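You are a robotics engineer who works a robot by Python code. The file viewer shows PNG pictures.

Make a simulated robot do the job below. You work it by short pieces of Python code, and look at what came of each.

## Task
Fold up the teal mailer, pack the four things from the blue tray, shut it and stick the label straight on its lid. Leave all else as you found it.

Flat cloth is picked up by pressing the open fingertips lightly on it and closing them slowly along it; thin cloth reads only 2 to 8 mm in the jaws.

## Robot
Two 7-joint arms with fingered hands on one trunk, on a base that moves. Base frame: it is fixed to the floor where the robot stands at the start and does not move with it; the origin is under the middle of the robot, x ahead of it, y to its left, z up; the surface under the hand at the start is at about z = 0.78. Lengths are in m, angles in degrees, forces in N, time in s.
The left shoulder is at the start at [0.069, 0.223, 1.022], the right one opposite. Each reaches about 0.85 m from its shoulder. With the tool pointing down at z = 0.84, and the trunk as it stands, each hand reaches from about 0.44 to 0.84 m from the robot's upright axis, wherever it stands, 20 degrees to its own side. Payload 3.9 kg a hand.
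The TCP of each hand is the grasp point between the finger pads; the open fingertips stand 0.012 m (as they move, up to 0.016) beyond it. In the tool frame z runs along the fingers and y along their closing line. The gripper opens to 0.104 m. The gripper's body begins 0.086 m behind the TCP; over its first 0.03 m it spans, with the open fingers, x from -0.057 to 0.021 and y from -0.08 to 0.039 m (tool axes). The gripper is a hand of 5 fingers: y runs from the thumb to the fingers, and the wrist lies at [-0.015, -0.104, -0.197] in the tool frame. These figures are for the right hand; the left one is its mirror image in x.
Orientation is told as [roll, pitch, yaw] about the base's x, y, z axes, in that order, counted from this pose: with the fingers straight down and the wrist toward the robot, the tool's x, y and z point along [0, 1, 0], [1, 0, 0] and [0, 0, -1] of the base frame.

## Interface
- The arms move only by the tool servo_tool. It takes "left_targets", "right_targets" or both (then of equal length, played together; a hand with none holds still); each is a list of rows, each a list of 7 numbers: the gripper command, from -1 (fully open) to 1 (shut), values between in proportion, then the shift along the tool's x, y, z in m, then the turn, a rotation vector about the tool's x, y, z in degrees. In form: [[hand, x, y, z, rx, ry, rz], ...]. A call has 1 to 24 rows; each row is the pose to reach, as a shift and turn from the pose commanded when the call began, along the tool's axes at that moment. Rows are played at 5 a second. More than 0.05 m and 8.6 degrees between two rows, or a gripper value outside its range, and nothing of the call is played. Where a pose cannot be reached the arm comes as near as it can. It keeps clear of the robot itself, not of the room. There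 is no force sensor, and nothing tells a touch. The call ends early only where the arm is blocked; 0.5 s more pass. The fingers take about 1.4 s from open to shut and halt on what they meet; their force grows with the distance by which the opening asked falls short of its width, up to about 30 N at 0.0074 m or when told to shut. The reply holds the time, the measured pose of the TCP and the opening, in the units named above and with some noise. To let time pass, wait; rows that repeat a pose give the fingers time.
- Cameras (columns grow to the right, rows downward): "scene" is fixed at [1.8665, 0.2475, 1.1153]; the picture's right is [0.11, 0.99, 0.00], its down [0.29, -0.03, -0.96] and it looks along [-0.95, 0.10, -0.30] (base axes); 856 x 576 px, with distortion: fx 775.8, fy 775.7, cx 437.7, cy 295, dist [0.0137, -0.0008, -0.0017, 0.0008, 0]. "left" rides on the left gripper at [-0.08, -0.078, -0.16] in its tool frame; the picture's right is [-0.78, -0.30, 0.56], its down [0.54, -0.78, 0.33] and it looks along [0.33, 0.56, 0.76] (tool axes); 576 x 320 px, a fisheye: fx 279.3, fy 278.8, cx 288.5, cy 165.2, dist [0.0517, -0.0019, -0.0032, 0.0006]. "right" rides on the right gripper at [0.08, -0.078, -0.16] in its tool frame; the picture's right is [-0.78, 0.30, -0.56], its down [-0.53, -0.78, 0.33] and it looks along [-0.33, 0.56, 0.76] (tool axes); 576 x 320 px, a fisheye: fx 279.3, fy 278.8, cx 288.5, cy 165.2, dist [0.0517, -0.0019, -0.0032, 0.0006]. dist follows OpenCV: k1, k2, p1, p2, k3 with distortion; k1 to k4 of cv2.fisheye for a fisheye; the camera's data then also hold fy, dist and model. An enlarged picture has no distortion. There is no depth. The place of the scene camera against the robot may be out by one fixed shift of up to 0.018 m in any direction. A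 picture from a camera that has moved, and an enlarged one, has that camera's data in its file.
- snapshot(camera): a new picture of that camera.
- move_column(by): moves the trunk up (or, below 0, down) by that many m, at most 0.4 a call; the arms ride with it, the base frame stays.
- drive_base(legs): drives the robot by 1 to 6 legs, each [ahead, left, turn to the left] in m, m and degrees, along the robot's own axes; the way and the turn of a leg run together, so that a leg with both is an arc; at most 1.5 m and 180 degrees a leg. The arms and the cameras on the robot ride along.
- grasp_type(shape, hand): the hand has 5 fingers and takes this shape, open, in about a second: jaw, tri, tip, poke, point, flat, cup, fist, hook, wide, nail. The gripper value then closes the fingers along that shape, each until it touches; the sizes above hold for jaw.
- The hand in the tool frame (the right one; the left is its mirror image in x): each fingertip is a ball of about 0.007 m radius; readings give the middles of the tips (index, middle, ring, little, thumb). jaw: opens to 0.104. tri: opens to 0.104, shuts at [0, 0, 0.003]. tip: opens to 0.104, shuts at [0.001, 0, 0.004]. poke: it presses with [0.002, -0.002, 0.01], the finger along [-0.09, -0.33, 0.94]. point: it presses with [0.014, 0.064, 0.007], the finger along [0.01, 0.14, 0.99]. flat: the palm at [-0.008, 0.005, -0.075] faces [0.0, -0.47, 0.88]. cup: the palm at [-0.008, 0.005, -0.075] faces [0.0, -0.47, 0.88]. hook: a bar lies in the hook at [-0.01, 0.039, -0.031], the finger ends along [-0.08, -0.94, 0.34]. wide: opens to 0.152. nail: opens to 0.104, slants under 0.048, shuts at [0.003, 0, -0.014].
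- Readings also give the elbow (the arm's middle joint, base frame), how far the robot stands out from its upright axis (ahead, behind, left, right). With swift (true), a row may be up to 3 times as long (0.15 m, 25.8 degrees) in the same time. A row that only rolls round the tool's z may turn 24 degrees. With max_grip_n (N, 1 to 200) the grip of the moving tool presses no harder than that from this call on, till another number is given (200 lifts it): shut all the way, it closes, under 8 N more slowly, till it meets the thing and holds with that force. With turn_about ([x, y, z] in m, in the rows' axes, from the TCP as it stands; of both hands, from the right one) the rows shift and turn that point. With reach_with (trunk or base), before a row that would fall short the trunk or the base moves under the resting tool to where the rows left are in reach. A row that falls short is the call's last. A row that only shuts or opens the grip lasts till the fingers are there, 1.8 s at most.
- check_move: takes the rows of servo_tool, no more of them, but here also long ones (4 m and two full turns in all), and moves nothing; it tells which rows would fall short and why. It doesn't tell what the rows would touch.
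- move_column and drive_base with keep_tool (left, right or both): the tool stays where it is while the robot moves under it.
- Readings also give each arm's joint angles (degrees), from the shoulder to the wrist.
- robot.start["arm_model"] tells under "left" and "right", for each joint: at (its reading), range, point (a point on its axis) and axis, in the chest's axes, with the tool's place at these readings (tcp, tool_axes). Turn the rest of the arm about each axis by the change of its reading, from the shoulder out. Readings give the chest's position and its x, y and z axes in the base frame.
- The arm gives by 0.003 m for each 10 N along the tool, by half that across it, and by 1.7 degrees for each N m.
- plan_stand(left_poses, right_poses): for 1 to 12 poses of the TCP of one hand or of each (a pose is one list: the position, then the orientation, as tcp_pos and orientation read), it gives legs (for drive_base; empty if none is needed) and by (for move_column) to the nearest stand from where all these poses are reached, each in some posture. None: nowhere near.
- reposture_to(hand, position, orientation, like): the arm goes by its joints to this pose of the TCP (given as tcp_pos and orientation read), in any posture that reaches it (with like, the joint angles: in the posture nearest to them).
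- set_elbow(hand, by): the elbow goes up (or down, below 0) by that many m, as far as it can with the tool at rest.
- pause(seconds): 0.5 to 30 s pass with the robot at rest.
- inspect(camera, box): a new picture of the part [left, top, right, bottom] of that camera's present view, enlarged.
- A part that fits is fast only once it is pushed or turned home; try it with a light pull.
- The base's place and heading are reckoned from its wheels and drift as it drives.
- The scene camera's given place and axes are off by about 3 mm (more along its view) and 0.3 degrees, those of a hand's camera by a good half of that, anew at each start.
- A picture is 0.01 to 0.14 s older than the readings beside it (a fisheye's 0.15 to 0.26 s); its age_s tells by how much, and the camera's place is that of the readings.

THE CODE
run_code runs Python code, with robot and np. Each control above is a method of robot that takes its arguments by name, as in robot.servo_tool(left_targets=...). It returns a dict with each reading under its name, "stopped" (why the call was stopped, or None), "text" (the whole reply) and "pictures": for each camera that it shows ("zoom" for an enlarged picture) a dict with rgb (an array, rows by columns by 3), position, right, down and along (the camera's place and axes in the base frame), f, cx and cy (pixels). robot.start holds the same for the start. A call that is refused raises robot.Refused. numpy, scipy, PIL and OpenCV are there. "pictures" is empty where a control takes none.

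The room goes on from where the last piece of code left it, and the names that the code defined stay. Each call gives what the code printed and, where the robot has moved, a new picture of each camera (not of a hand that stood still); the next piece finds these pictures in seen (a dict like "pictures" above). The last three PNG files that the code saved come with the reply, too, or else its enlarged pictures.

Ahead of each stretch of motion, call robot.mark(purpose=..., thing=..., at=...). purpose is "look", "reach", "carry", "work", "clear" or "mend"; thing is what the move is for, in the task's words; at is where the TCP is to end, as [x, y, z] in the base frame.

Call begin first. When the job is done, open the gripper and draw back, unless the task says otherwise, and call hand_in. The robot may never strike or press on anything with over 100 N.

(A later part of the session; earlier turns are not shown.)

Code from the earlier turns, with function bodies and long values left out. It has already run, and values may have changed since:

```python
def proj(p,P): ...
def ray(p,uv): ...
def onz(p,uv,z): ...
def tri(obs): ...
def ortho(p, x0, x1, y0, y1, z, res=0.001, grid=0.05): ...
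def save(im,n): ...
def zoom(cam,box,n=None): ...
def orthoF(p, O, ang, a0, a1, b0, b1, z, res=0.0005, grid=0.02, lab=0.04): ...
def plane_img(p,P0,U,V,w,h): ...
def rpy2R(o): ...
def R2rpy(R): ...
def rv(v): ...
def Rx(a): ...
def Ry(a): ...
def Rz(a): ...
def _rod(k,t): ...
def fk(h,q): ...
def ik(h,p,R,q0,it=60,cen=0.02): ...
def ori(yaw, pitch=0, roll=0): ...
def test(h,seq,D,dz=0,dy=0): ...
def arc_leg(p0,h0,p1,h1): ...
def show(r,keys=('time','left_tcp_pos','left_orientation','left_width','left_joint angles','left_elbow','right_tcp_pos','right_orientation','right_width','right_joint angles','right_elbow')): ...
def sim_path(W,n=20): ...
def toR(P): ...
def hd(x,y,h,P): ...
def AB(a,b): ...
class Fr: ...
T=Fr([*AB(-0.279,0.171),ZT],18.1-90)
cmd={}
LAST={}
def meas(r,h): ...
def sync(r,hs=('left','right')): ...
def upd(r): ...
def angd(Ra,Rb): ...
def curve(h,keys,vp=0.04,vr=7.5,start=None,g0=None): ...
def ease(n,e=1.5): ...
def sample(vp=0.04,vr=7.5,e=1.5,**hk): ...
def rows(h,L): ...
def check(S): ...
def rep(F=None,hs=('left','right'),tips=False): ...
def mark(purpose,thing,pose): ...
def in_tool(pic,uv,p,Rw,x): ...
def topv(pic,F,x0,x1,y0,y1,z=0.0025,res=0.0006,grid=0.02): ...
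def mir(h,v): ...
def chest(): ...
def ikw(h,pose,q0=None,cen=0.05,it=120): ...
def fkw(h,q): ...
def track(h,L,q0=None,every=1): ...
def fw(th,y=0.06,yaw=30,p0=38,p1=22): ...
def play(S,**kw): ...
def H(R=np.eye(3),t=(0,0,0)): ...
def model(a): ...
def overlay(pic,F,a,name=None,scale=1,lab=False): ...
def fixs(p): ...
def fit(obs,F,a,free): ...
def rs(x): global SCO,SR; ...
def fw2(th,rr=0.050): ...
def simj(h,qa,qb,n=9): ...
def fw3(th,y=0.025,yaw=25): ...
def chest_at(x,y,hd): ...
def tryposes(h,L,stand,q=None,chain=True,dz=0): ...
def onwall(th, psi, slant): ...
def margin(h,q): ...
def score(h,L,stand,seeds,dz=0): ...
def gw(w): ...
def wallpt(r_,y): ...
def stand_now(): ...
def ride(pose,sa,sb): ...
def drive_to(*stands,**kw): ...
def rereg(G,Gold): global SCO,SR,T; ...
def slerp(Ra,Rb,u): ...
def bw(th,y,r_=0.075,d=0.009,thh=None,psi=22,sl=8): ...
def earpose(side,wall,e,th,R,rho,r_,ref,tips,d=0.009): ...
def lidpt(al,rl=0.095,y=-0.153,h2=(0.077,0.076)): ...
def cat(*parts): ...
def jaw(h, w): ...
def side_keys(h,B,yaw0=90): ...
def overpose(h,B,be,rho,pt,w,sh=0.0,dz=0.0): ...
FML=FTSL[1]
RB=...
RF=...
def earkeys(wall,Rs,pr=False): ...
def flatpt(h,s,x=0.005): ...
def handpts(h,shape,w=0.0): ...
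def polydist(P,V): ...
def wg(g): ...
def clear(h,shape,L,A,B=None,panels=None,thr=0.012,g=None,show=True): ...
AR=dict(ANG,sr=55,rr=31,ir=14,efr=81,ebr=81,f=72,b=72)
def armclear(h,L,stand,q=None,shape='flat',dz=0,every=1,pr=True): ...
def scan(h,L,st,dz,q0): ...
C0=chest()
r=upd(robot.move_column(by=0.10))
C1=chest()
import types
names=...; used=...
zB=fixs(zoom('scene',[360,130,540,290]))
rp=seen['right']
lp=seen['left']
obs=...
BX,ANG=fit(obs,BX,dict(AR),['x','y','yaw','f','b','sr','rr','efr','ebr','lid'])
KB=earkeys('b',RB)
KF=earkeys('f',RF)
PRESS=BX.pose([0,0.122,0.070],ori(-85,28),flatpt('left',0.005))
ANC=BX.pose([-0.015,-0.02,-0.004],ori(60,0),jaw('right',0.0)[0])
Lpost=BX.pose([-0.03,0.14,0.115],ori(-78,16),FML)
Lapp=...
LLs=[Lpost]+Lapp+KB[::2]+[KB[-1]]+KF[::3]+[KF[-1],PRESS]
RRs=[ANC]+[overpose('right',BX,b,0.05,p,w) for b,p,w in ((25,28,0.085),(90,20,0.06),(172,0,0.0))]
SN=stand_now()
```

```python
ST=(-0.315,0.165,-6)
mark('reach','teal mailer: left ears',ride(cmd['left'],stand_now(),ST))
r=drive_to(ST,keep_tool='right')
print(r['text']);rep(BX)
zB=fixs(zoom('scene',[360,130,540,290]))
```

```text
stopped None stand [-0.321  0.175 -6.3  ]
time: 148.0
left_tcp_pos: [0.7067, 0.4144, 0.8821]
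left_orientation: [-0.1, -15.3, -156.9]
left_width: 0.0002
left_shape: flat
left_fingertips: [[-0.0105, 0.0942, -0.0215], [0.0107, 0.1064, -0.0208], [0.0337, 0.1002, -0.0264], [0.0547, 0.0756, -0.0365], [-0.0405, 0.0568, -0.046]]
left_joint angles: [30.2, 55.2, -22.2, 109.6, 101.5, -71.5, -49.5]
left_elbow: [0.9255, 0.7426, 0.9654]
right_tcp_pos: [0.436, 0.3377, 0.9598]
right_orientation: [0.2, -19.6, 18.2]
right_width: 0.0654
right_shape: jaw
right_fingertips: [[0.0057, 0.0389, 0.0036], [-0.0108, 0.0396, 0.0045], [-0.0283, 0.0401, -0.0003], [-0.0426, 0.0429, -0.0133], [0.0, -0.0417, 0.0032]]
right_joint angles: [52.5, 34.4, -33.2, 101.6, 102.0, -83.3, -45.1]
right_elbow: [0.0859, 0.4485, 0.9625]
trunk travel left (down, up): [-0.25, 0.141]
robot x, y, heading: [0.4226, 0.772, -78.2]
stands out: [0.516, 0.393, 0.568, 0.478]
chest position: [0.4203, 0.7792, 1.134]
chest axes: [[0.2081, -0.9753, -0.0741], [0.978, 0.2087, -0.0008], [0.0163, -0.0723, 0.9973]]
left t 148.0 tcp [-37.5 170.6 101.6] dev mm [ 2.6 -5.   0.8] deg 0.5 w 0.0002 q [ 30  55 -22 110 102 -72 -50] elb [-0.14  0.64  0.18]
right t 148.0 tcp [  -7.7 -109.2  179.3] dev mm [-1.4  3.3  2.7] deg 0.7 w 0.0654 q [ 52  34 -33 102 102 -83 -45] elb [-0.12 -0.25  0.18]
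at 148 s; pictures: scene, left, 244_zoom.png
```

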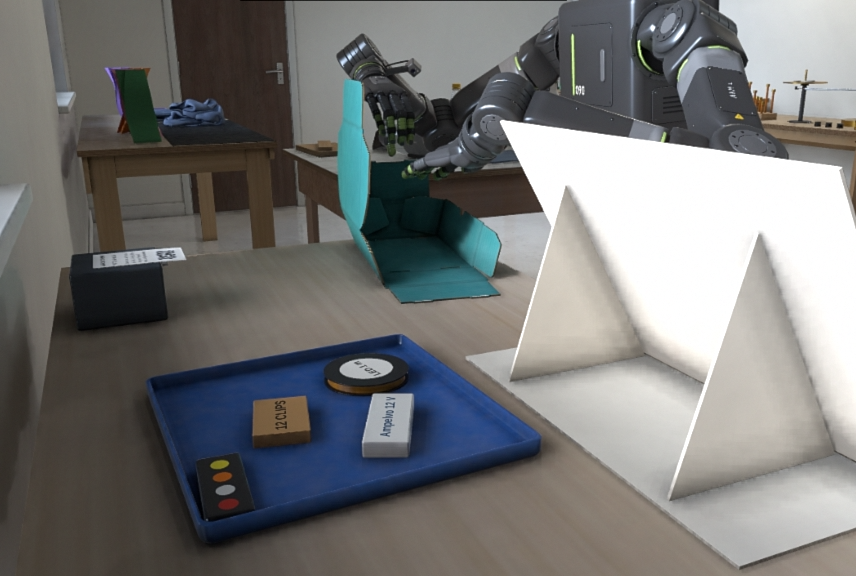

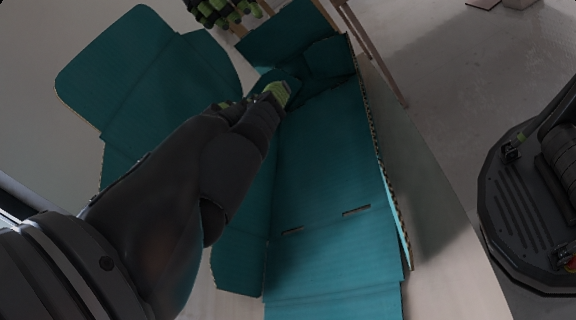

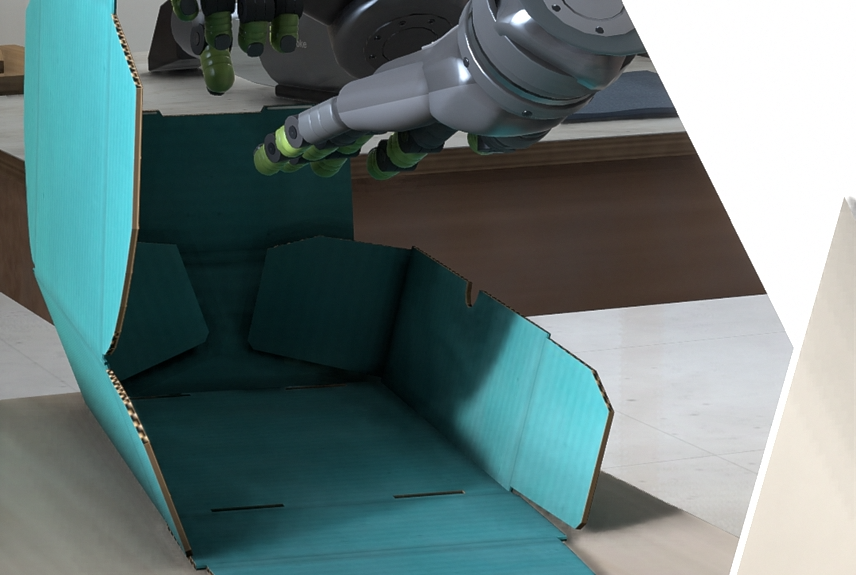

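```python
r=upd(robot.pause(seconds=0.5));rep(BX);print(stand_now());sync(LAST)
lp=robot.snapshot(camera='left')['pictures']['left'];rp=robot.snapshot(camera='right')['pictures']['right']
overlay(rp,BX,ANG,'b.png',2);overlay(lp,BX,ANG,'c.png',2)
```

```text
left t 148.5 tcp [-37.7 170.3 101.8] dev mm [ 2.3 -5.3  1. ] deg 0.5 w 0.0002 q [ 30  55 -22 110 102 -72 -50] elb [-0.14  0.64  0.18]
right t 148.5 tcp [  -7.9 -109.3  179.4] dev mm [-1.6  3.2  2.8] deg 0.7 w 0.0654 q [ 53  34 -33 102 102 -83 -45] elb [-0.12 -0.25  0.18]
(np.float64(-0.3209245603517725), np.float64(0.17480154161463973), np.float64(-6.200000000000003))
at 149 s; pictures: scene, b.png, c.png
```

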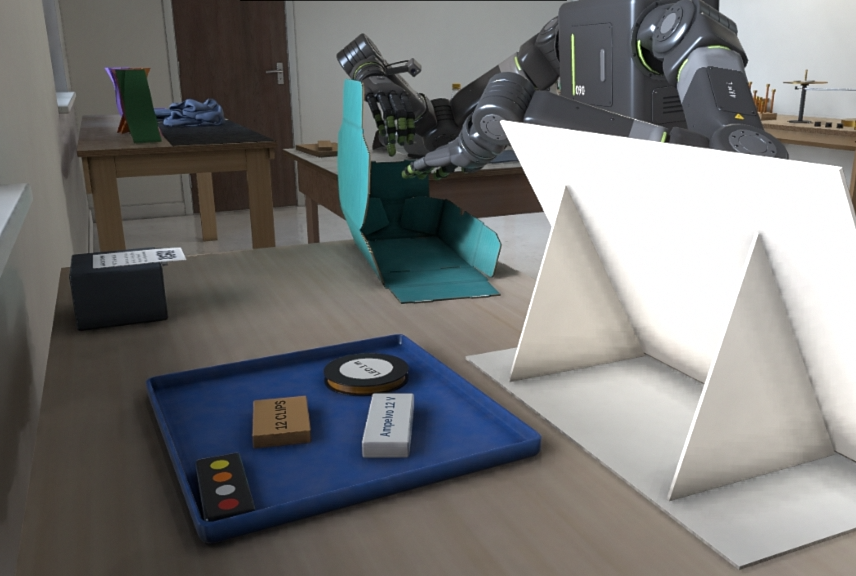

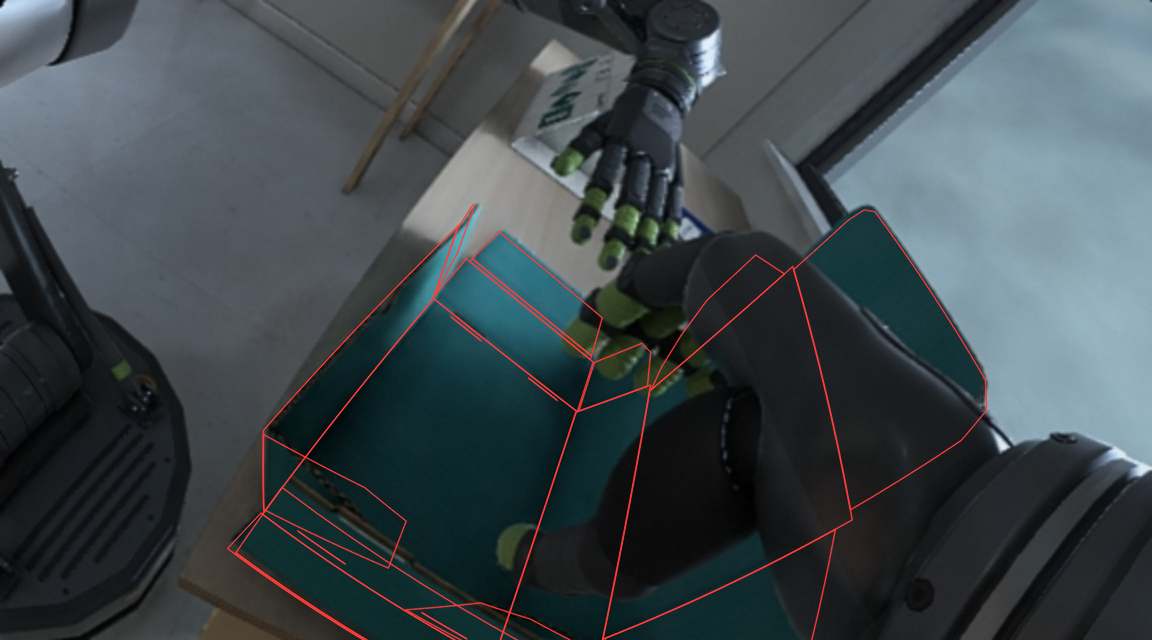

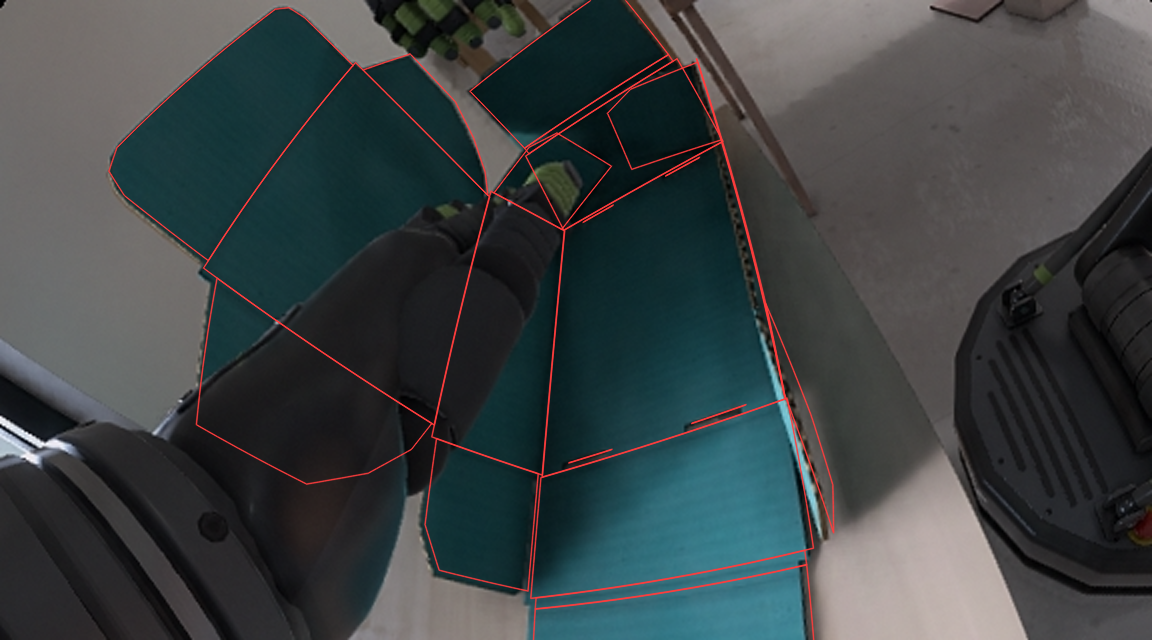

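```python
h2=lambda u,v:((u+0.5)/2-0.5,(v+0.5)/2-0.5)
obs=[(lp,h2(565,467),'slotlb',1),(lp,h2(607,455),'slotlb',0),(lp,h2(686,427),'slotlf',1),(lp,h2(742,411),'slotlf',0),(lp,h2(435,577),'ebl',2),(lp,h2(526,594),'ebl',1),(lp,h2(826,538),'efl',2),(lp,h2(468,91),'ir',2),(lp,h2(696,62),'f',2),
     (rp,h2(478,205),'efl',2),(rp,h2(503,231),'il',2),(rp,h2(264,428),'f',2),(rp,h2(226,543),'sr',1)]
Gn,_=fit(obs,BX,ANG,['x','y','yaw'])
rereg(Gn,BX);BX=Gn
KB=earkeys('b',RB);KF=earkeys('f',RF)
ANC=BX.pose([-0.015,-0.02,-0.004],ori(60,0),jaw('right',0.0)[0])
Rk=[(*BX.pose([-0.012,-0.022,0.15],ori(80,8),jaw('right',0.035)[0]),gw(0.035)),(*BX.pose([-0.015,-0.02,0.07],ori(64,0),jaw('right',0.005)[0]),gw(0.005)),(*BX.pose([-0.015,-0.02,0.016],ori(60,0),jaw('right',0.0)[0]),gw(0.003))]
Lk=[BX.pose([0.02,0.145,0.115],ori(-79,13),FML),BX.pose([0.055,0.172,0.095],ori(-80,12),FML),BX.pose([0.10,0.178,0.085],ori(-82,12),FML),BX.pose([0.145,0.174,0.058],ori(-84,12),FML)]
S=cat(dict(left=Lk[:2],right=Rk,vp=0.035),dict(left=Lk[2:],right=[(*ANC,gw(0.003))],vp=0.025));check(S)
print('R');clear('right','jaw',S['right'],ANG,thr=0.02);print('L');clear('left','flat',S['left'],ANG,thr=0.015)
armclear('left',S['left'],stand_now(),every=2);track('right',S['right'],every=4)
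```

```text
fit {'x': 1.2, 'y': 4.2, 'yaw': -0.8} -> {} T [0.1215 0.1636] -9.1 res [ -0.3   0.9   0.3   0.6   0.5   2.5  -0.1   1.6  -0.9  -0.7  -2.1   1.2
   0.5 -11.3   1.3   0.6   0.9  -0.7   1.4   1.1   0.1   0.8   2.   -2.7
   1.9  -2. ]
check(14 rows): every row is in reach
R
  7 ['base-fing 7']
  8 ['base-fing 5']
  9 ['base-fing 1']
  10 ['base-fing -3']
  11 ['base-fing -8']
  12 ['base-fing -8']
  13 ['base-fing -7']
L
  10 ['ebl-fing 11']
  11 ['ebl-fing 8']
  12 ['ebl-fing 10']
  0 [ 30.  56. -22. 108. 103. -72. -52.] err 0.000 m 36 elb [-0.15  0.64  0.19] wr [0.11 0.49 0.26] sign 123 table 172
  2 [ 31.  56. -22. 100. 105. -76. -60.] err 0.000 m 38 elb [-0.14  0.64  0.19] wr [0.13 0.52 0.25] sign 89 table 162
  4 [ 35.  54. -24.  91. 105. -81. -67.] err 0.000 m 34 elb [-0.13  0.63  0.19] wr [0.16 0.55 0.24] sign 57 table 158
  6 [ 41.  51. -27.  79. 104. -85. -73.] err 0.000 m 30 elb [-0.11  0.61  0.19] wr [0.19 0.56 0.23] sign 35 table 149
  8 [ 45.  48. -29.  73. 103. -86. -76.] err 0.000 m 28 elb [-0.09  0.6   0.19] wr [0.21 0.56 0.22] sign 30 table 145
  10 [ 55.  41. -33.  56. 100. -90. -84.] err 0.000 m 24 elb [-0.05  0.57  0.2 ] wr [0.25 0.56 0.21] sign 34 table 147
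  12 [ 64.  32. -38.  34.  96. -92. -96.] err 0.000 m 16 elb [-0.    0.52  0.22] wr [0.3  0.56 0.19] sign 57 table 151
  13 [  68.   29.  -39.   26.   95.  -92. -101.] err 0.000 m 10 elb [0.01 0.5  0.23] wr [0.3  0.55 0.19] sign 66 table 145
  0 [ 54.  34. -36. 104.  98. -81. -39.] err 0.000 0.0 elb [-0.11 -0.25  0.18] wr [ 0.1  -0.1   0.33]
  4 [ 56.  27. -55. 115.  61. -76.   4.] err 0.000 0.0 elb [-0.08 -0.22  0.18] wr [0.05 0.03 0.3 ]
  8 [ 49.  25. -63. 111.  45. -70.  13.] err 0.000 0.0 elb [-0.1  -0.21  0.14] wr [0.04 0.05 0.22]
  12 [ 48.  26. -64. 109.  44. -68.  13.] err 0.000 0.0 elb [-0.11 -0.21  0.14] wr [0.04 0.05 0.2 ]
  13 [ 48.  26. -64. 109.  44. -67.  13.] err 0.000 0.0 elb [-0.11 -0.21  0.14] wr [0.04 0.05 0.2 ]
at 149 s; pictures: scene
```

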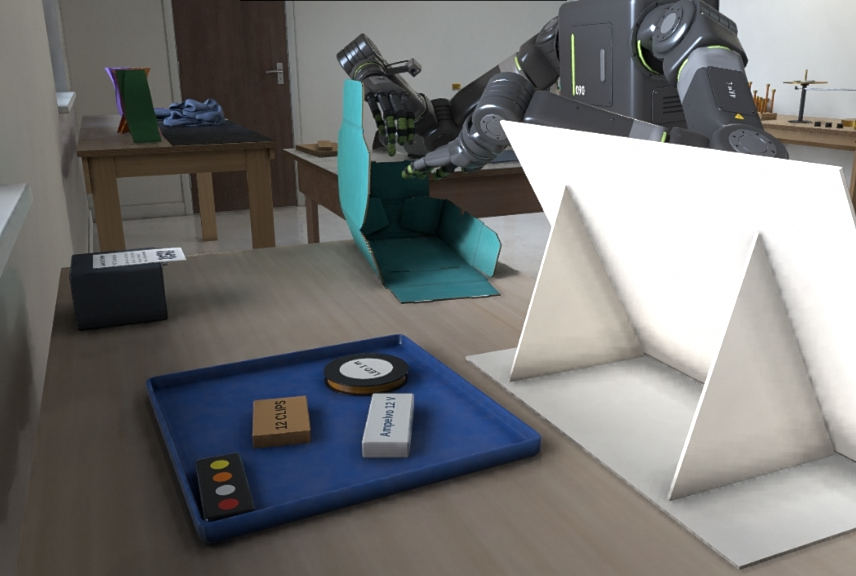

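```python
del obs[6]
Gn,_=fit(obs,BX,ANG,['x','y','yaw']);rereg(Gn,BX);BX=Gn
KB=earkeys('b',RB);KF=earkeys('f',RF)
ANC=BX.pose([-0.015,-0.02,-0.004],ori(60,0),jaw('right',0.003)[0])
Rk=[(*BX.pose([-0.012,-0.022,0.15],ori(80,8),jaw('right',0.035)[0]),gw(0.035)),(*BX.pose([-0.015,-0.02,0.07],ori(64,0),jaw('right',0.005)[0]),gw(0.005)),(*BX.pose([-0.015,-0.02,0.016],ori(60,0),jaw('right',0.003)[0]),gw(0.003))]
Lk=[BX.pose([0.02,0.143,0.115],ori(-79,13),FML),BX.pose([0.055,0.170,0.095],ori(-80,12),FML),BX.pose([0.10,0.177,0.086],ori(-81,12),FML),BX.pose([0.14,0.172,0.058],ori(-82,12),FML)]
S=cat(dict(left=Lk[:2],right=Rk,vp=0.035),dict(left=Lk[2:],right=[(*ANC,gw(0.003))],vp=0.025))
mark('reach','teal mailer: hold the base, reach the back-left ear',Lk[-1])
play({h:S[h][:6] for h in S});rep(BX)
print('model',ikw('left',S['left'][5],cen=0.0)[0].round(0))
el=T.l(LAST['left_elbow']);assert el[1]<0.645,el
play({h:S[h][6:] for h in S});rep(BX,tips=True)
zB=fixs(zoom('scene',[360,130,540,290]))
```

```text
fit {'x': 0.1, 'y': -1.4, 'yaw': 0.3} -> {} T [0.1195 0.1582] -8.1 res [ 0.2 -0.2  0.8 -0.6  0.9  1.1  0.2 -0.  -0.2 -1.6 -1.3  0.3  0.8  0.7
  0.1 -1.1 -0.1  1.1 -1.6  0.6  1.5 -1.1  1.9 -0.2]
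left t 151.0 tcp [  6.7 249.   62. ] dev mm [ 0.5 -2.4 -1.6] deg 0.2 w 0.0002 q [ 37  52 -24  87 103 -82 -68] elb [-0.12  0.62  0.19]
right t 151.0 tcp [-34.1 -28.6  70.2] dev mm [-5.1 -5.1 -0.4] deg 0.4 w 0.0034 q [ 50  25 -55 115  51 -78   8] elb [-0.1  -0.2   0.15]
model [ 37.  52. -24.  86. 104. -83. -69.]
left t 153.7 tcp [118.3 270.   15.1] dev mm [ 1.3  0.9 -1.1] deg 0.3 w 0.0002 q [ 61  32 -33  38  93 -91 -93] elb [-0.01  0.53  0.21]
   tips [[120.2, 181.6, 55.5], [142.9, 172.7, 57.4], [164.7, 183.1, 61.7], [181.7, 211.9, 66.6], [84.6, 218.6, 71.7]]
right t 153.7 tcp [-30.8 -23.3  14.4] dev mm [-2.1 -1.4 14.4] deg 0.7 w 0.0036 q [ 44  25 -58 111  44 -72   9] elb [-0.12 -0.2   0.13]
   tips [[-31.4, -13.3, 10.7], [-17.1, -20.3, 10.6], [-2.2, -28.9, 12.7], [12.2, -35.7, 26.4], [-35.6, -31.1, 11.1]]
at 154 s; pictures: scene, right, left, 254_zoom.png
```

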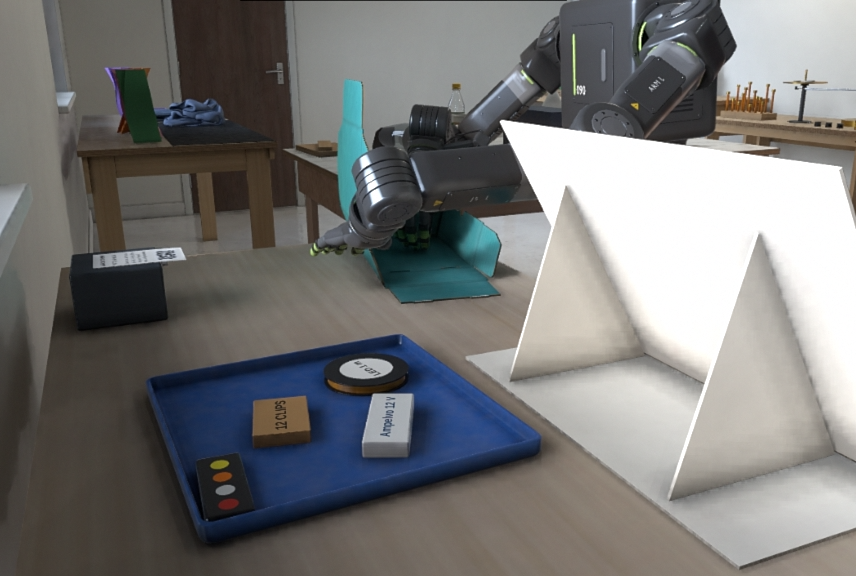

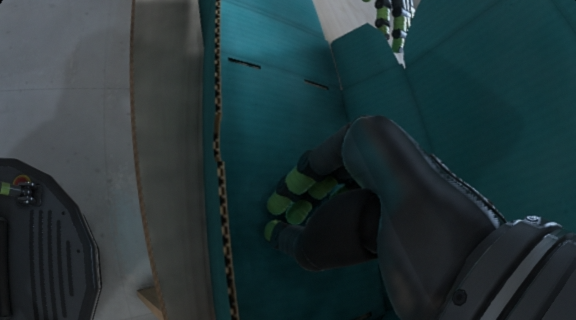

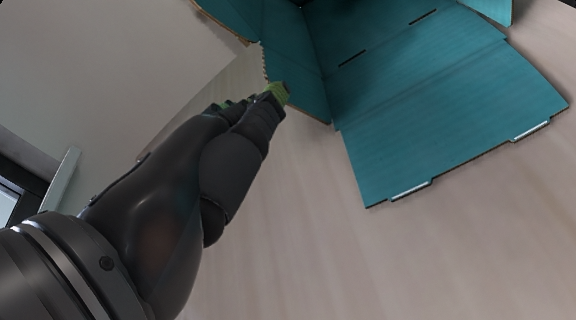

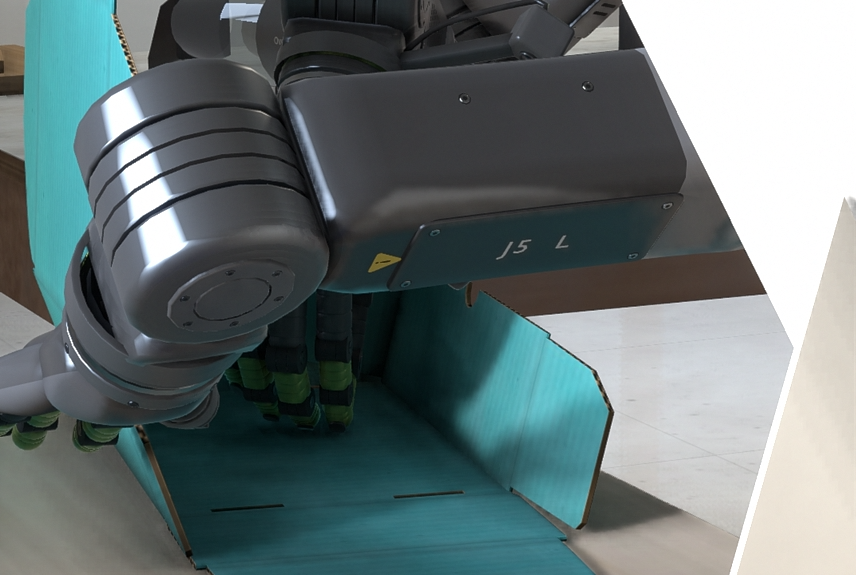

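```python
ANC=BX.pose([-0.015,-0.02,0.004],ori(60,0),jaw('right',0.003)[0])
S=sample(left=KB,right=[ANC],vp=0.018,vr=6);check(S)
q,w_=armclear('left',S['left'],stand_now(),every=3)
mark('work','teal mailer: fold the back-left ear in',KB[-1])
assert w_>0.02
play(S);rep(BX,tips=True)
zB=fixs(zoom('scene',[360,130,540,290]))
```

```text
check(16 rows): every row is in reach
  0 [ 61.  30. -34.  34.  93. -91. -96.] err 0.000 m 16 elb [-0.01  0.52  0.21] wr [0.29 0.55 0.17] sign 63 table 132
  3 [ 54.  35. -34.  48.  96. -91. -93.] err 0.000 m 23 elb [-0.04  0.54  0.19] wr [0.27 0.55 0.17] sign 52 table 127
  6 [ 40.  45. -30.  75.  98. -80. -77.] err 0.000 m 34 elb [-0.1   0.6   0.17] wr [0.2  0.53 0.17] sign 51 table 116
  9 [ 27.  54. -28.  97.  94. -66. -57.] err 0.000 m 47 elb [-0.15  0.64  0.17] wr [0.12 0.51 0.18] sign 84 table 129
  12 [ 22.  56. -30. 114.  73. -56. -24.] err 0.000 m 30 elb [-0.17  0.64  0.17] wr [0.06 0.45 0.19] sign 147 table 136
  15 [ 23.  49. -33. 119.  53. -59.  -1.] err 0.000 m 24 elb [-0.16  0.62  0.15] wr [0.04 0.4  0.19] sign 173 table 123
left t 158.2 tcp [-29.1 132.8   4.9] dev mm [ 0.8  1.1 -1.1] deg 0.2 w 0.0962 q [ 21  47 -30 119  52 -62  -2] elb [-0.16  0.61  0.14]
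   tips [[32.3, 61.2, 38.3], [55.6, 70.2, 33.7], [65.7, 92.4, 40.2], [60.9, 125.0, 48.1], [-17.4, 67.5, 55.7]]
right t 158.2 tcp [-30.6 -23.8  14.2] dev mm [-1.8 -2.   6.2] deg 0.3 w 0.0045 q [ 45  25 -58 111  44 -72   9] elb [-0.12 -0.2   0.13]
   tips [[-31.1, -13.8, 10.4], [-16.8, -20.9, 10.3], [-2.0, -29.6, 12.5], [12.4, -36.4, 26.2], [-35.5, -31.9, 11.8]]
at 158 s; pictures: scene, left, 258_zoom.png
```

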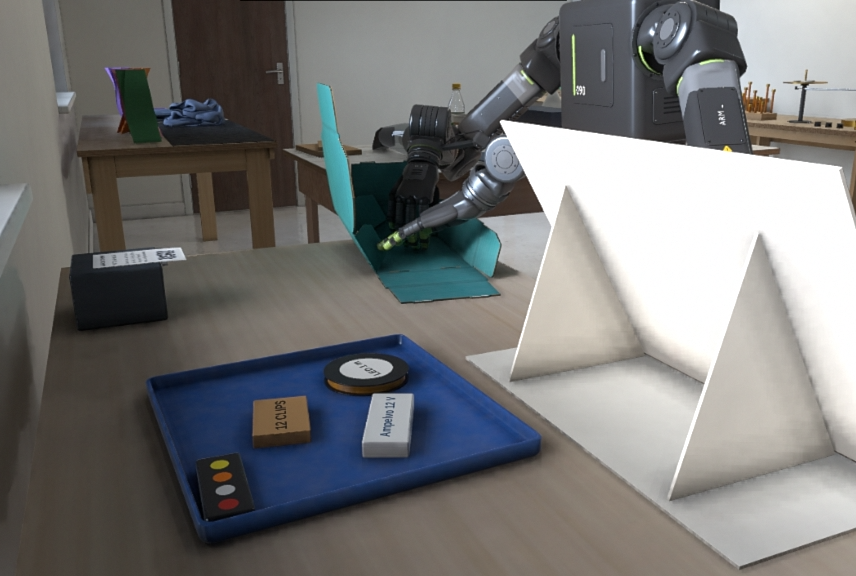

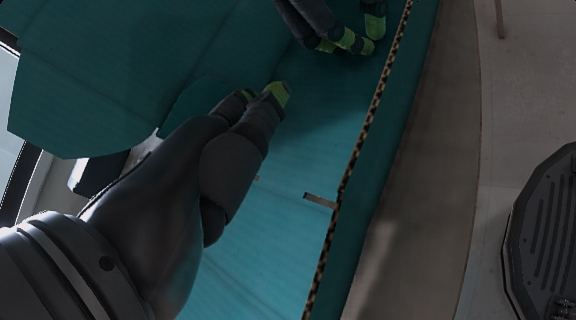

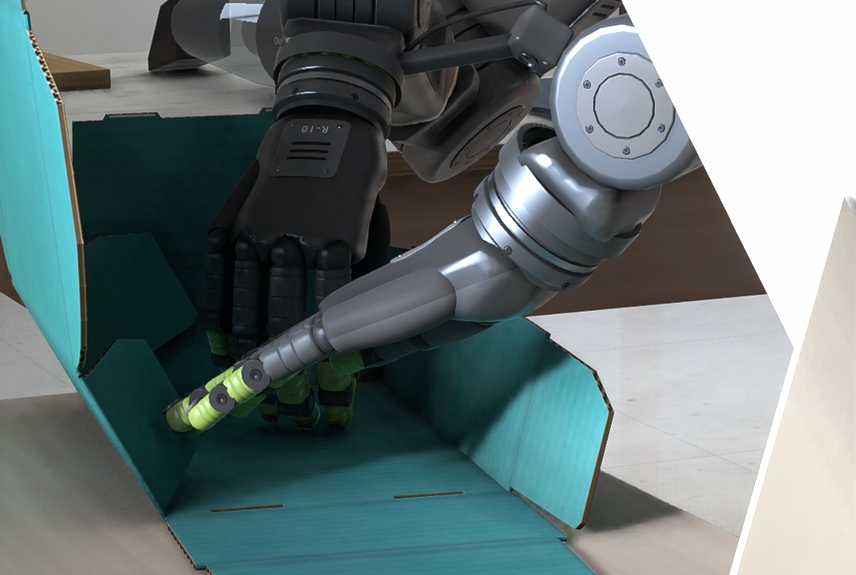

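```python
lp=seen['left']
obs=[(zB,(80,378),'b',2),(zB,(118,340),'ebl',3),(zB,(146,341),'ebl',2),(zB,(194,452),'ebl',(1,2)),(zB,(180,487),'ebl',(0,1)),(zB,(197,322),'ebr',1),(zB,(64,105),'dl',4)]
_,A_=fit(obs,BX,dict(ANG,ebl=140,b=62),['b','ebl','lid','ebr'])
overlay(zB,BX,A_,'a.png',1.4);overlay(lp,BX,A_,'b.png',2)
```

```text
fit {'b': 1.3, 'ebl': 15.3, 'lid': -0.2, 'ebr': -3.2} -> {'b': 63.3, 'ebl': 155.3, 'lid': 20.3, 'ebr': 77.9} T [0.1197 0.1596] -8.4 res [ 2.3 -2.4 -0.2 -1.  -2.6  0.   2.9 -2.6  0.3 -1.2 -0.1 -0.9]
at 158 s; pictures: a.png, b.png
```

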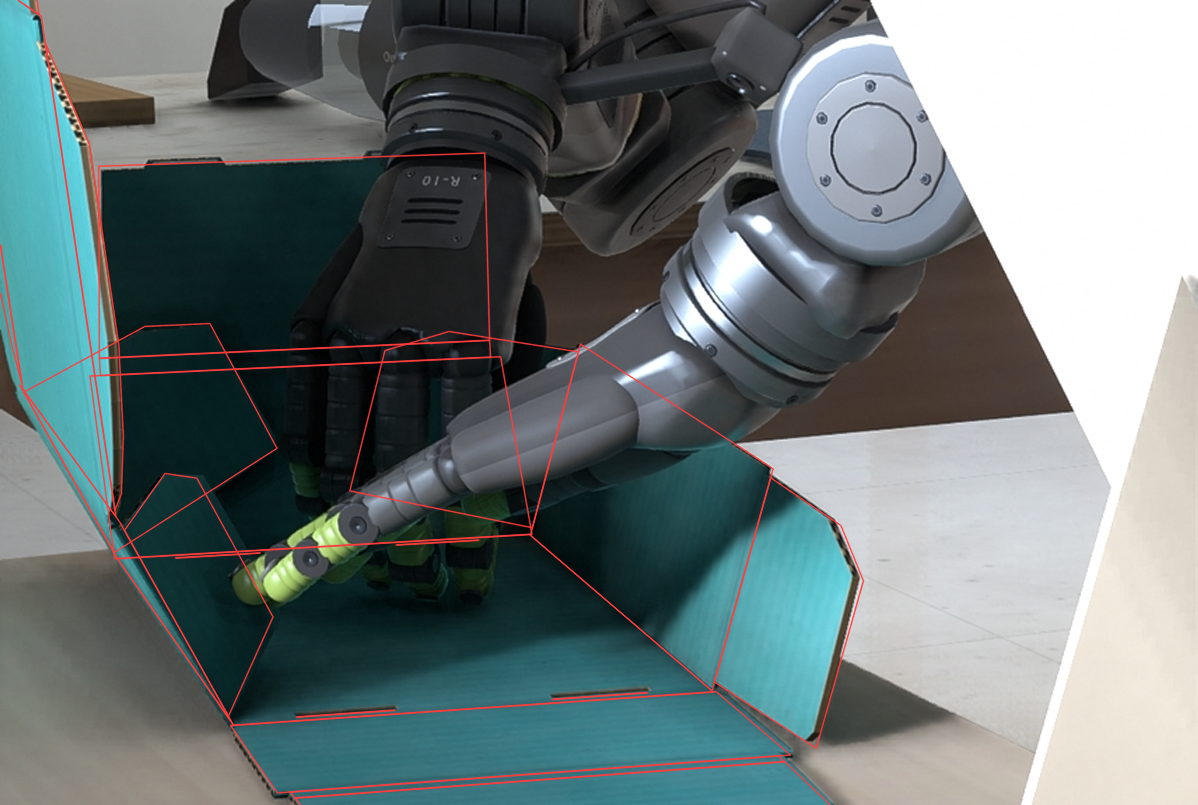

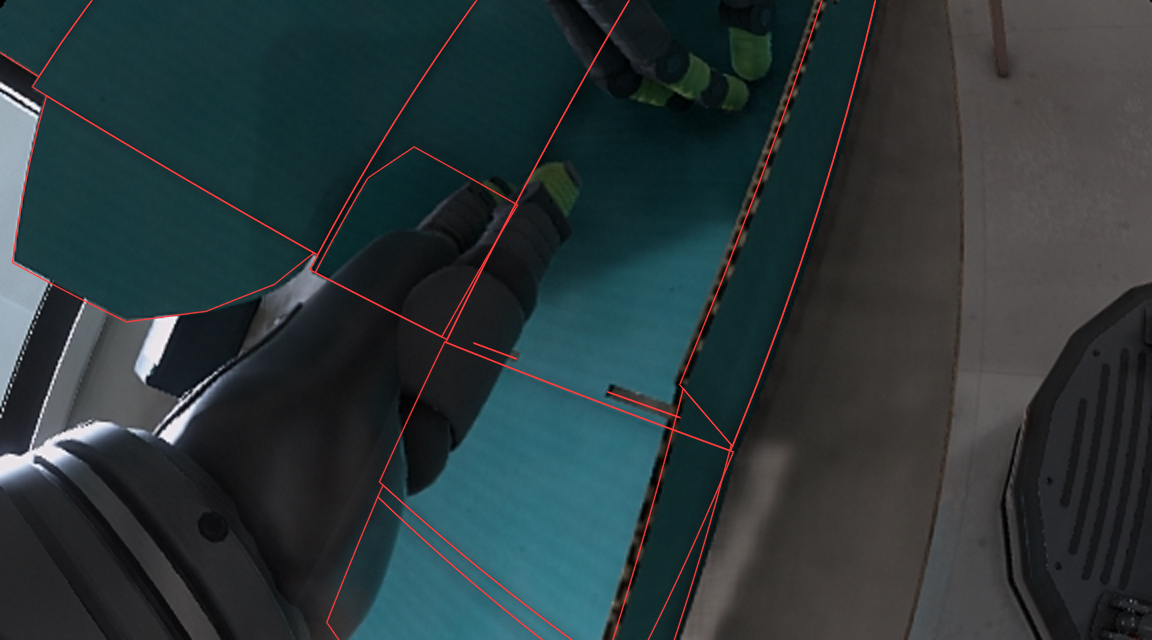

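```python
ANG=dict(ANG,ebl=81,b=69,ebr=80)
Lk=[BX.pose([0.018,0.115,0.04],ori(-54,7),FML),BX.pose([-0.012,0.162,0.068],ori(-70,10),FML),BX.pose([-0.085,0.165,0.098],ori(-84,14),FML),BX.pose([-0.168,0.15,0.075],ori(-90,15),FML),BX.pose([-0.172,0.145,0.035],ori(-88,15),FML)]
S1=sample(left=Lk,vp=0.035);
clear('left','flat',S1['left'],ANG,thr=0.012)
q,w_=armclear('left',S1['left'],stand_now(),every=2)
KF=earkeys('f',RF,True)
S=cat(dict(left=Lk,vp=0.035),dict(left=KF,vp=0.018,vr=6));check(S)
n1=len(S1['left']);armclear('left',S['left'][n1:],stand_now(),q=q,every=3)
print('others');clear('left','flat',S['left'][n1:],ANG,thr=0.012,panels=['ebl','b','lid','dl','sl','base'])
PR,rr_,_=handpts('right','jaw',0.003);PR=cmd['right'][0]+PR@cmd['right'][1].T;PL,rl_,_=handpts('left','flat')
print('hands',[round(1000*(np.linalg.norm((k[0]+PL@k[1].T)[:,None]-PR[None],axis=2)-rl_[:,None]-rr_[None]).min()) for k in S['left']])
```

```text
0 ['ebl-fing -9']
  1 ['ebl-fing -8']
  2 ['ebl-fing -3']
  0 [ 20.  50. -29. 119.  58. -59.  -8.] err 0.000 m 25 elb [-0.17  0.62  0.15] wr [0.04 0.42 0.19] sign 171 table 129
  2 [ 17.  62. -25. 112.  86. -53. -38.] err 0.000 m 32 elb [-0.19  0.66  0.2 ] wr [0.06 0.5  0.19] sign 123 table 146
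  4 [ 19.  65. -21. 101. 107. -65. -64.] err 0.000 m 42 elb [-0.19  0.67  0.21] wr [0.09 0.56 0.21] sign 63 table 162
  6 [ 11.  70. -15. 104. 119. -72. -78.] err 0.000 m 39 elb [-0.21  0.69  0.24] wr [0.07 0.58 0.22] sign 63 table 176
  8 [-13.  78.  -5. 112. 125. -64. -89.] err 0.000 m 31 elb [-0.24  0.7   0.28] wr [0.02 0.58 0.2 ] sign 94 table 153
  10 [-14.  73.  -8. 111. 120. -62. -91.] err 0.000 m 33 elb [-0.26  0.7   0.25] wr [0.   0.57 0.15] sign 89 table 109
e-9 ref [-0.104  0.173  0.032] rho [40. 28. 36. 58. 84.] dist [77. 57. 34.  9. 99.] thumbR 0.130
e5 ref [-0.084  0.178  0.035] rho [24. 18. 32. 60. 60.] dist [ 70.  47.  26.   9. 105.] thumbR 0.121
e30 ref [-0.063  0.163  0.031] rho [20. 26. 48. 80. 33.] dist [43. 20.  9.  7. 91.] thumbR 0.097
e55 ref [-0.034  0.16   0.031] rho [22. 38. 62. 92. 14.] dist [28. 10.  9. 20. 75.] thumbR 0.076
e80 ref [-0.03   0.135  0.031] rho [ 34.  54.  77. 103.  11.] dist [20.  9. 16. 35. 59.] thumbR 0.060
e105 ref [-0.027  0.111  0.035] rho [35. 57. 78. 98.  6.] dist [13.  9. 22. 46. 42.] thumbR 0.042
e130 ref [-0.043  0.092  0.037] rho [ 50.  71.  87. 100.  16.] dist [ 9. 11. 30. 59. 28.] thumbR 0.032
e155 ref [-0.058  0.072  0.037] rho [54. 73. 82. 84. 17.] dist [ 9. 18. 41. 73. 17.] thumbR 0.024
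check(26 rows): every row is in reach
  0 [-12.  71. -10. 110. 118. -61. -89.] err 0.000 m 33 elb [-0.25  0.69  0.24] wr [0.01 0.57 0.15] sign 89 table 104
  3 [ -0.  67. -15. 107. 111. -62. -78.] err 0.000 m 36 elb [-0.24  0.68  0.22] wr [0.04 0.56 0.16] sign 78 table 114
  6 [ 18.  63. -23. 105.  98. -69. -64.] err 0.000 m 39 elb [-0.19  0.67  0.2 ] wr [0.08 0.53 0.19] sign 86 table 148
  9 [ 38.  54. -35. 101.  88. -84. -60.] err 0.000 m 31 elb [-0.12  0.63  0.19] wr [0.13 0.48 0.23] sign 112 table 157
  12 [ 51.  45. -46.  98.  82. -92. -60.] err 0.000 m 23 elb [-0.07  0.59  0.2 ] wr [0.16 0.4  0.25] sign 133 table 147
  14 [ 53.  43. -50. 100.  82. -92. -60.] err 0.000 m 22 elb [-0.06  0.58  0.2 ] wr [0.15 0.37 0.26] sign 138 table 150
others
  9 ['ebl-fing 11']
  10 ['ebl-fing 0']
  11 ['ebl-fing -7']
  12 ['ebl-fing -3']
hands [57, 76, 99, 126, 139, 148, 158, 168, 178, 179, 178, 170, 157, 149, 144, 139, 133, 126, 119, 112, 100, 86, 72, 57, 43, 36]
at 158 s; pictures: scene
```

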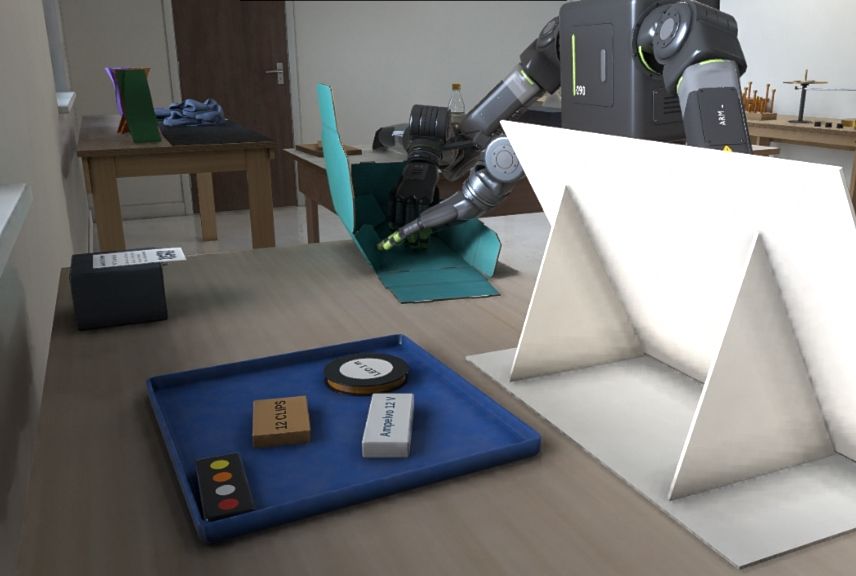

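```python
mark('reach','teal mailer: front-left ear',Lk[-1])
play({'left':S['left'][:n1]});rep(BX,('left',))
z1=fixs(zoom('scene',[360,130,540,290],'a.png'))
assert LAST['left_joint angles'][1]<86
mark('work','teal mailer: fold the front-left ear in',KF[-1])
play({'left':S['left'][n1:]});rep(BX,tips=True)
zB=fixs(zoom('scene',[360,130,540,290],'b.png'))
```

```text
left t 161.8 tcp [-186.8  241.1  -10.2] dev mm [-2.2 -0.5  1.7] deg 0.2 w 0.0962 q [-16  73  -6 112 119 -61 -90] elb [-0.26  0.7   0.25]
left t 166.1 tcp [-24.5 164.7  39.7] dev mm [-0.2 -0.4  0.3] deg 0.2 w 0.0962 q [ 50  41 -44 101  79 -96 -60] elb [-0.06  0.57  0.18]
   tips [[-58.6, 68.5, 40.4], [-38.7, 57.7, 30.8], [-15.1, 59.5, 37.9], [10.5, 72.2, 55.5], [-78.9, 108.6, 69.4]]
right t 166.1 tcp [-29.7 -22.8  13.7] dev mm [-1.  -0.9  5.7] deg 0.5 w 0.0036 q [ 45  25 -58 111  44 -72   9] elb [-0.12 -0.2   0.13]
   tips [[-31.0, -12.7, 9.2], [-15.9, -19.8, 9.8], [-1.1, -28.4, 12.0], [13.3, -35.3, 25.7], [-34.6, -30.8, 11.2]]
at 166 s; pictures: scene, left, a.png, b.png
```

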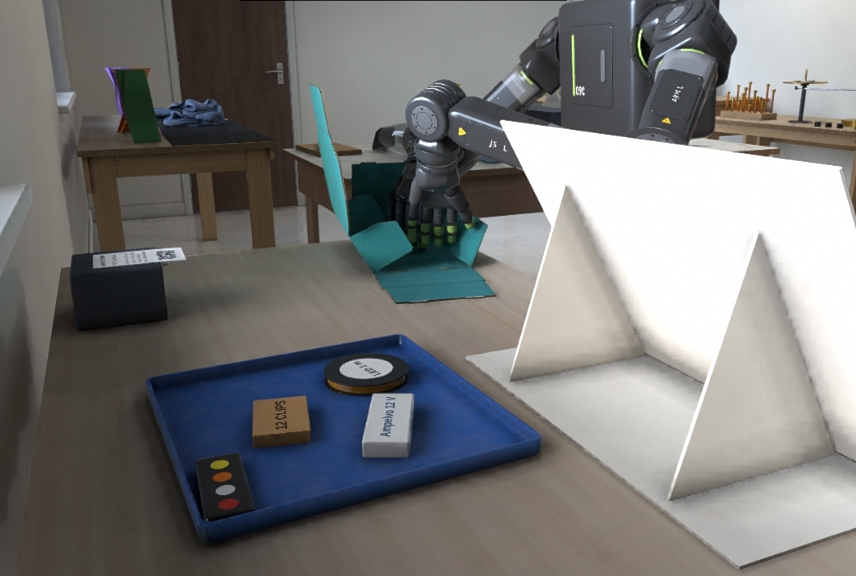

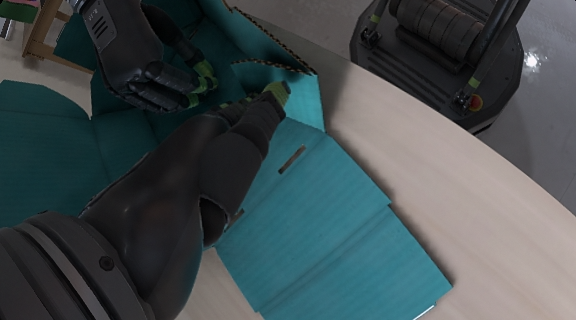

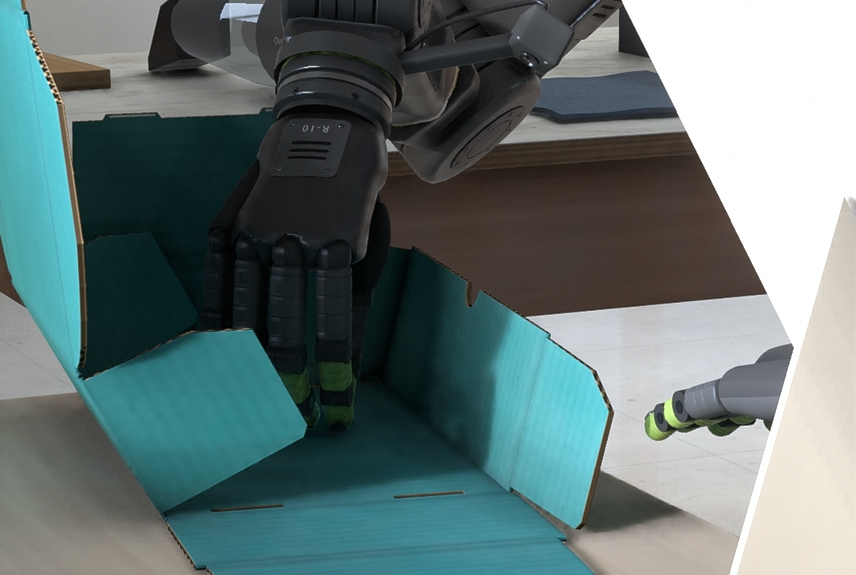

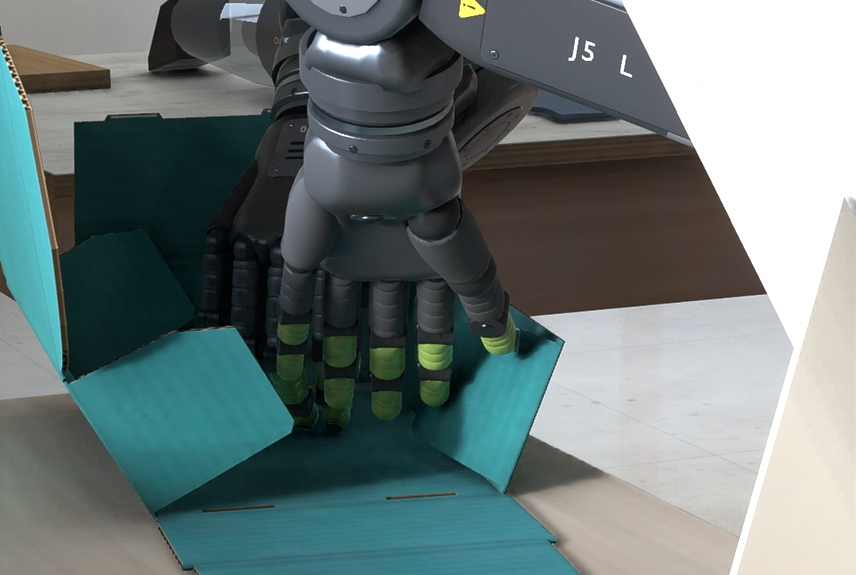

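```python
lp=seen['left']
obs=[(zB,(203,511),'slotlb',1),(zB,(274,507),'slotlb',0),(zB,(386,498),'slotlf',1),(zB,(456,494),'slotlf',0),(zB,(564,341),'f',1),(zB,(505,492),'f',0),(zB,(64,381),'b',2),(zB,(294,428),'ebl',1),(zB,(234,327),'ebl',2),(zB,(28,105),'dl',4),(zB,(196,314),'ebr',1),
 (zB,(415,433),'efl',1),(lp,(232,63),'efl',2),(lp,(316,74),'f',1),(lp,(326,134),'f',0),(lp,(453,287),'il',2),(lp,(281,173),'slotlf',1),(lp,(304,147),'slotlf',0)]
BX,ANG=fit(obs,BX,dict(ANG,efl=140,b=62,f=68),['x','y','yaw','f','b','efl','ebl','lid','ebr'])
overlay(zB,BX,ANG,'a.png',1.4);overlay(lp,BX,ANG,'b.png',2)
```

```text
fit {'x': 1.4, 'y': 1.7, 'yaw': -1.2, 'f': 0.5, 'b': -3.1, 'efl': 17.5, 'ebl': -1.6, 'lid': 2.5, 'ebr': 0.0} -> {'f': 68.5, 'b': 58.9, 'efl': 157.5, 'ebl': 79.4, 'lid': 23.0, 'ebr': 80.0} T [0.1213 0.1611] -9.6 res [ 0.1  0.7 -0.   0.4  0.5  1.3 -0.1  1.1 -0.3  0.1 -1.2  1.5  0.4 -0.7
  2.  -0.2  0.1 -0.1  0.5  2.6  0.3 -1.1 -1.8  0.7  0.8 -1.1 -0.2  0.3
 -1.2 -1.3 -0.8  0.4 -0.7  0.2  1.   0.5]
at 166 s; pictures: a.png, b.png
```

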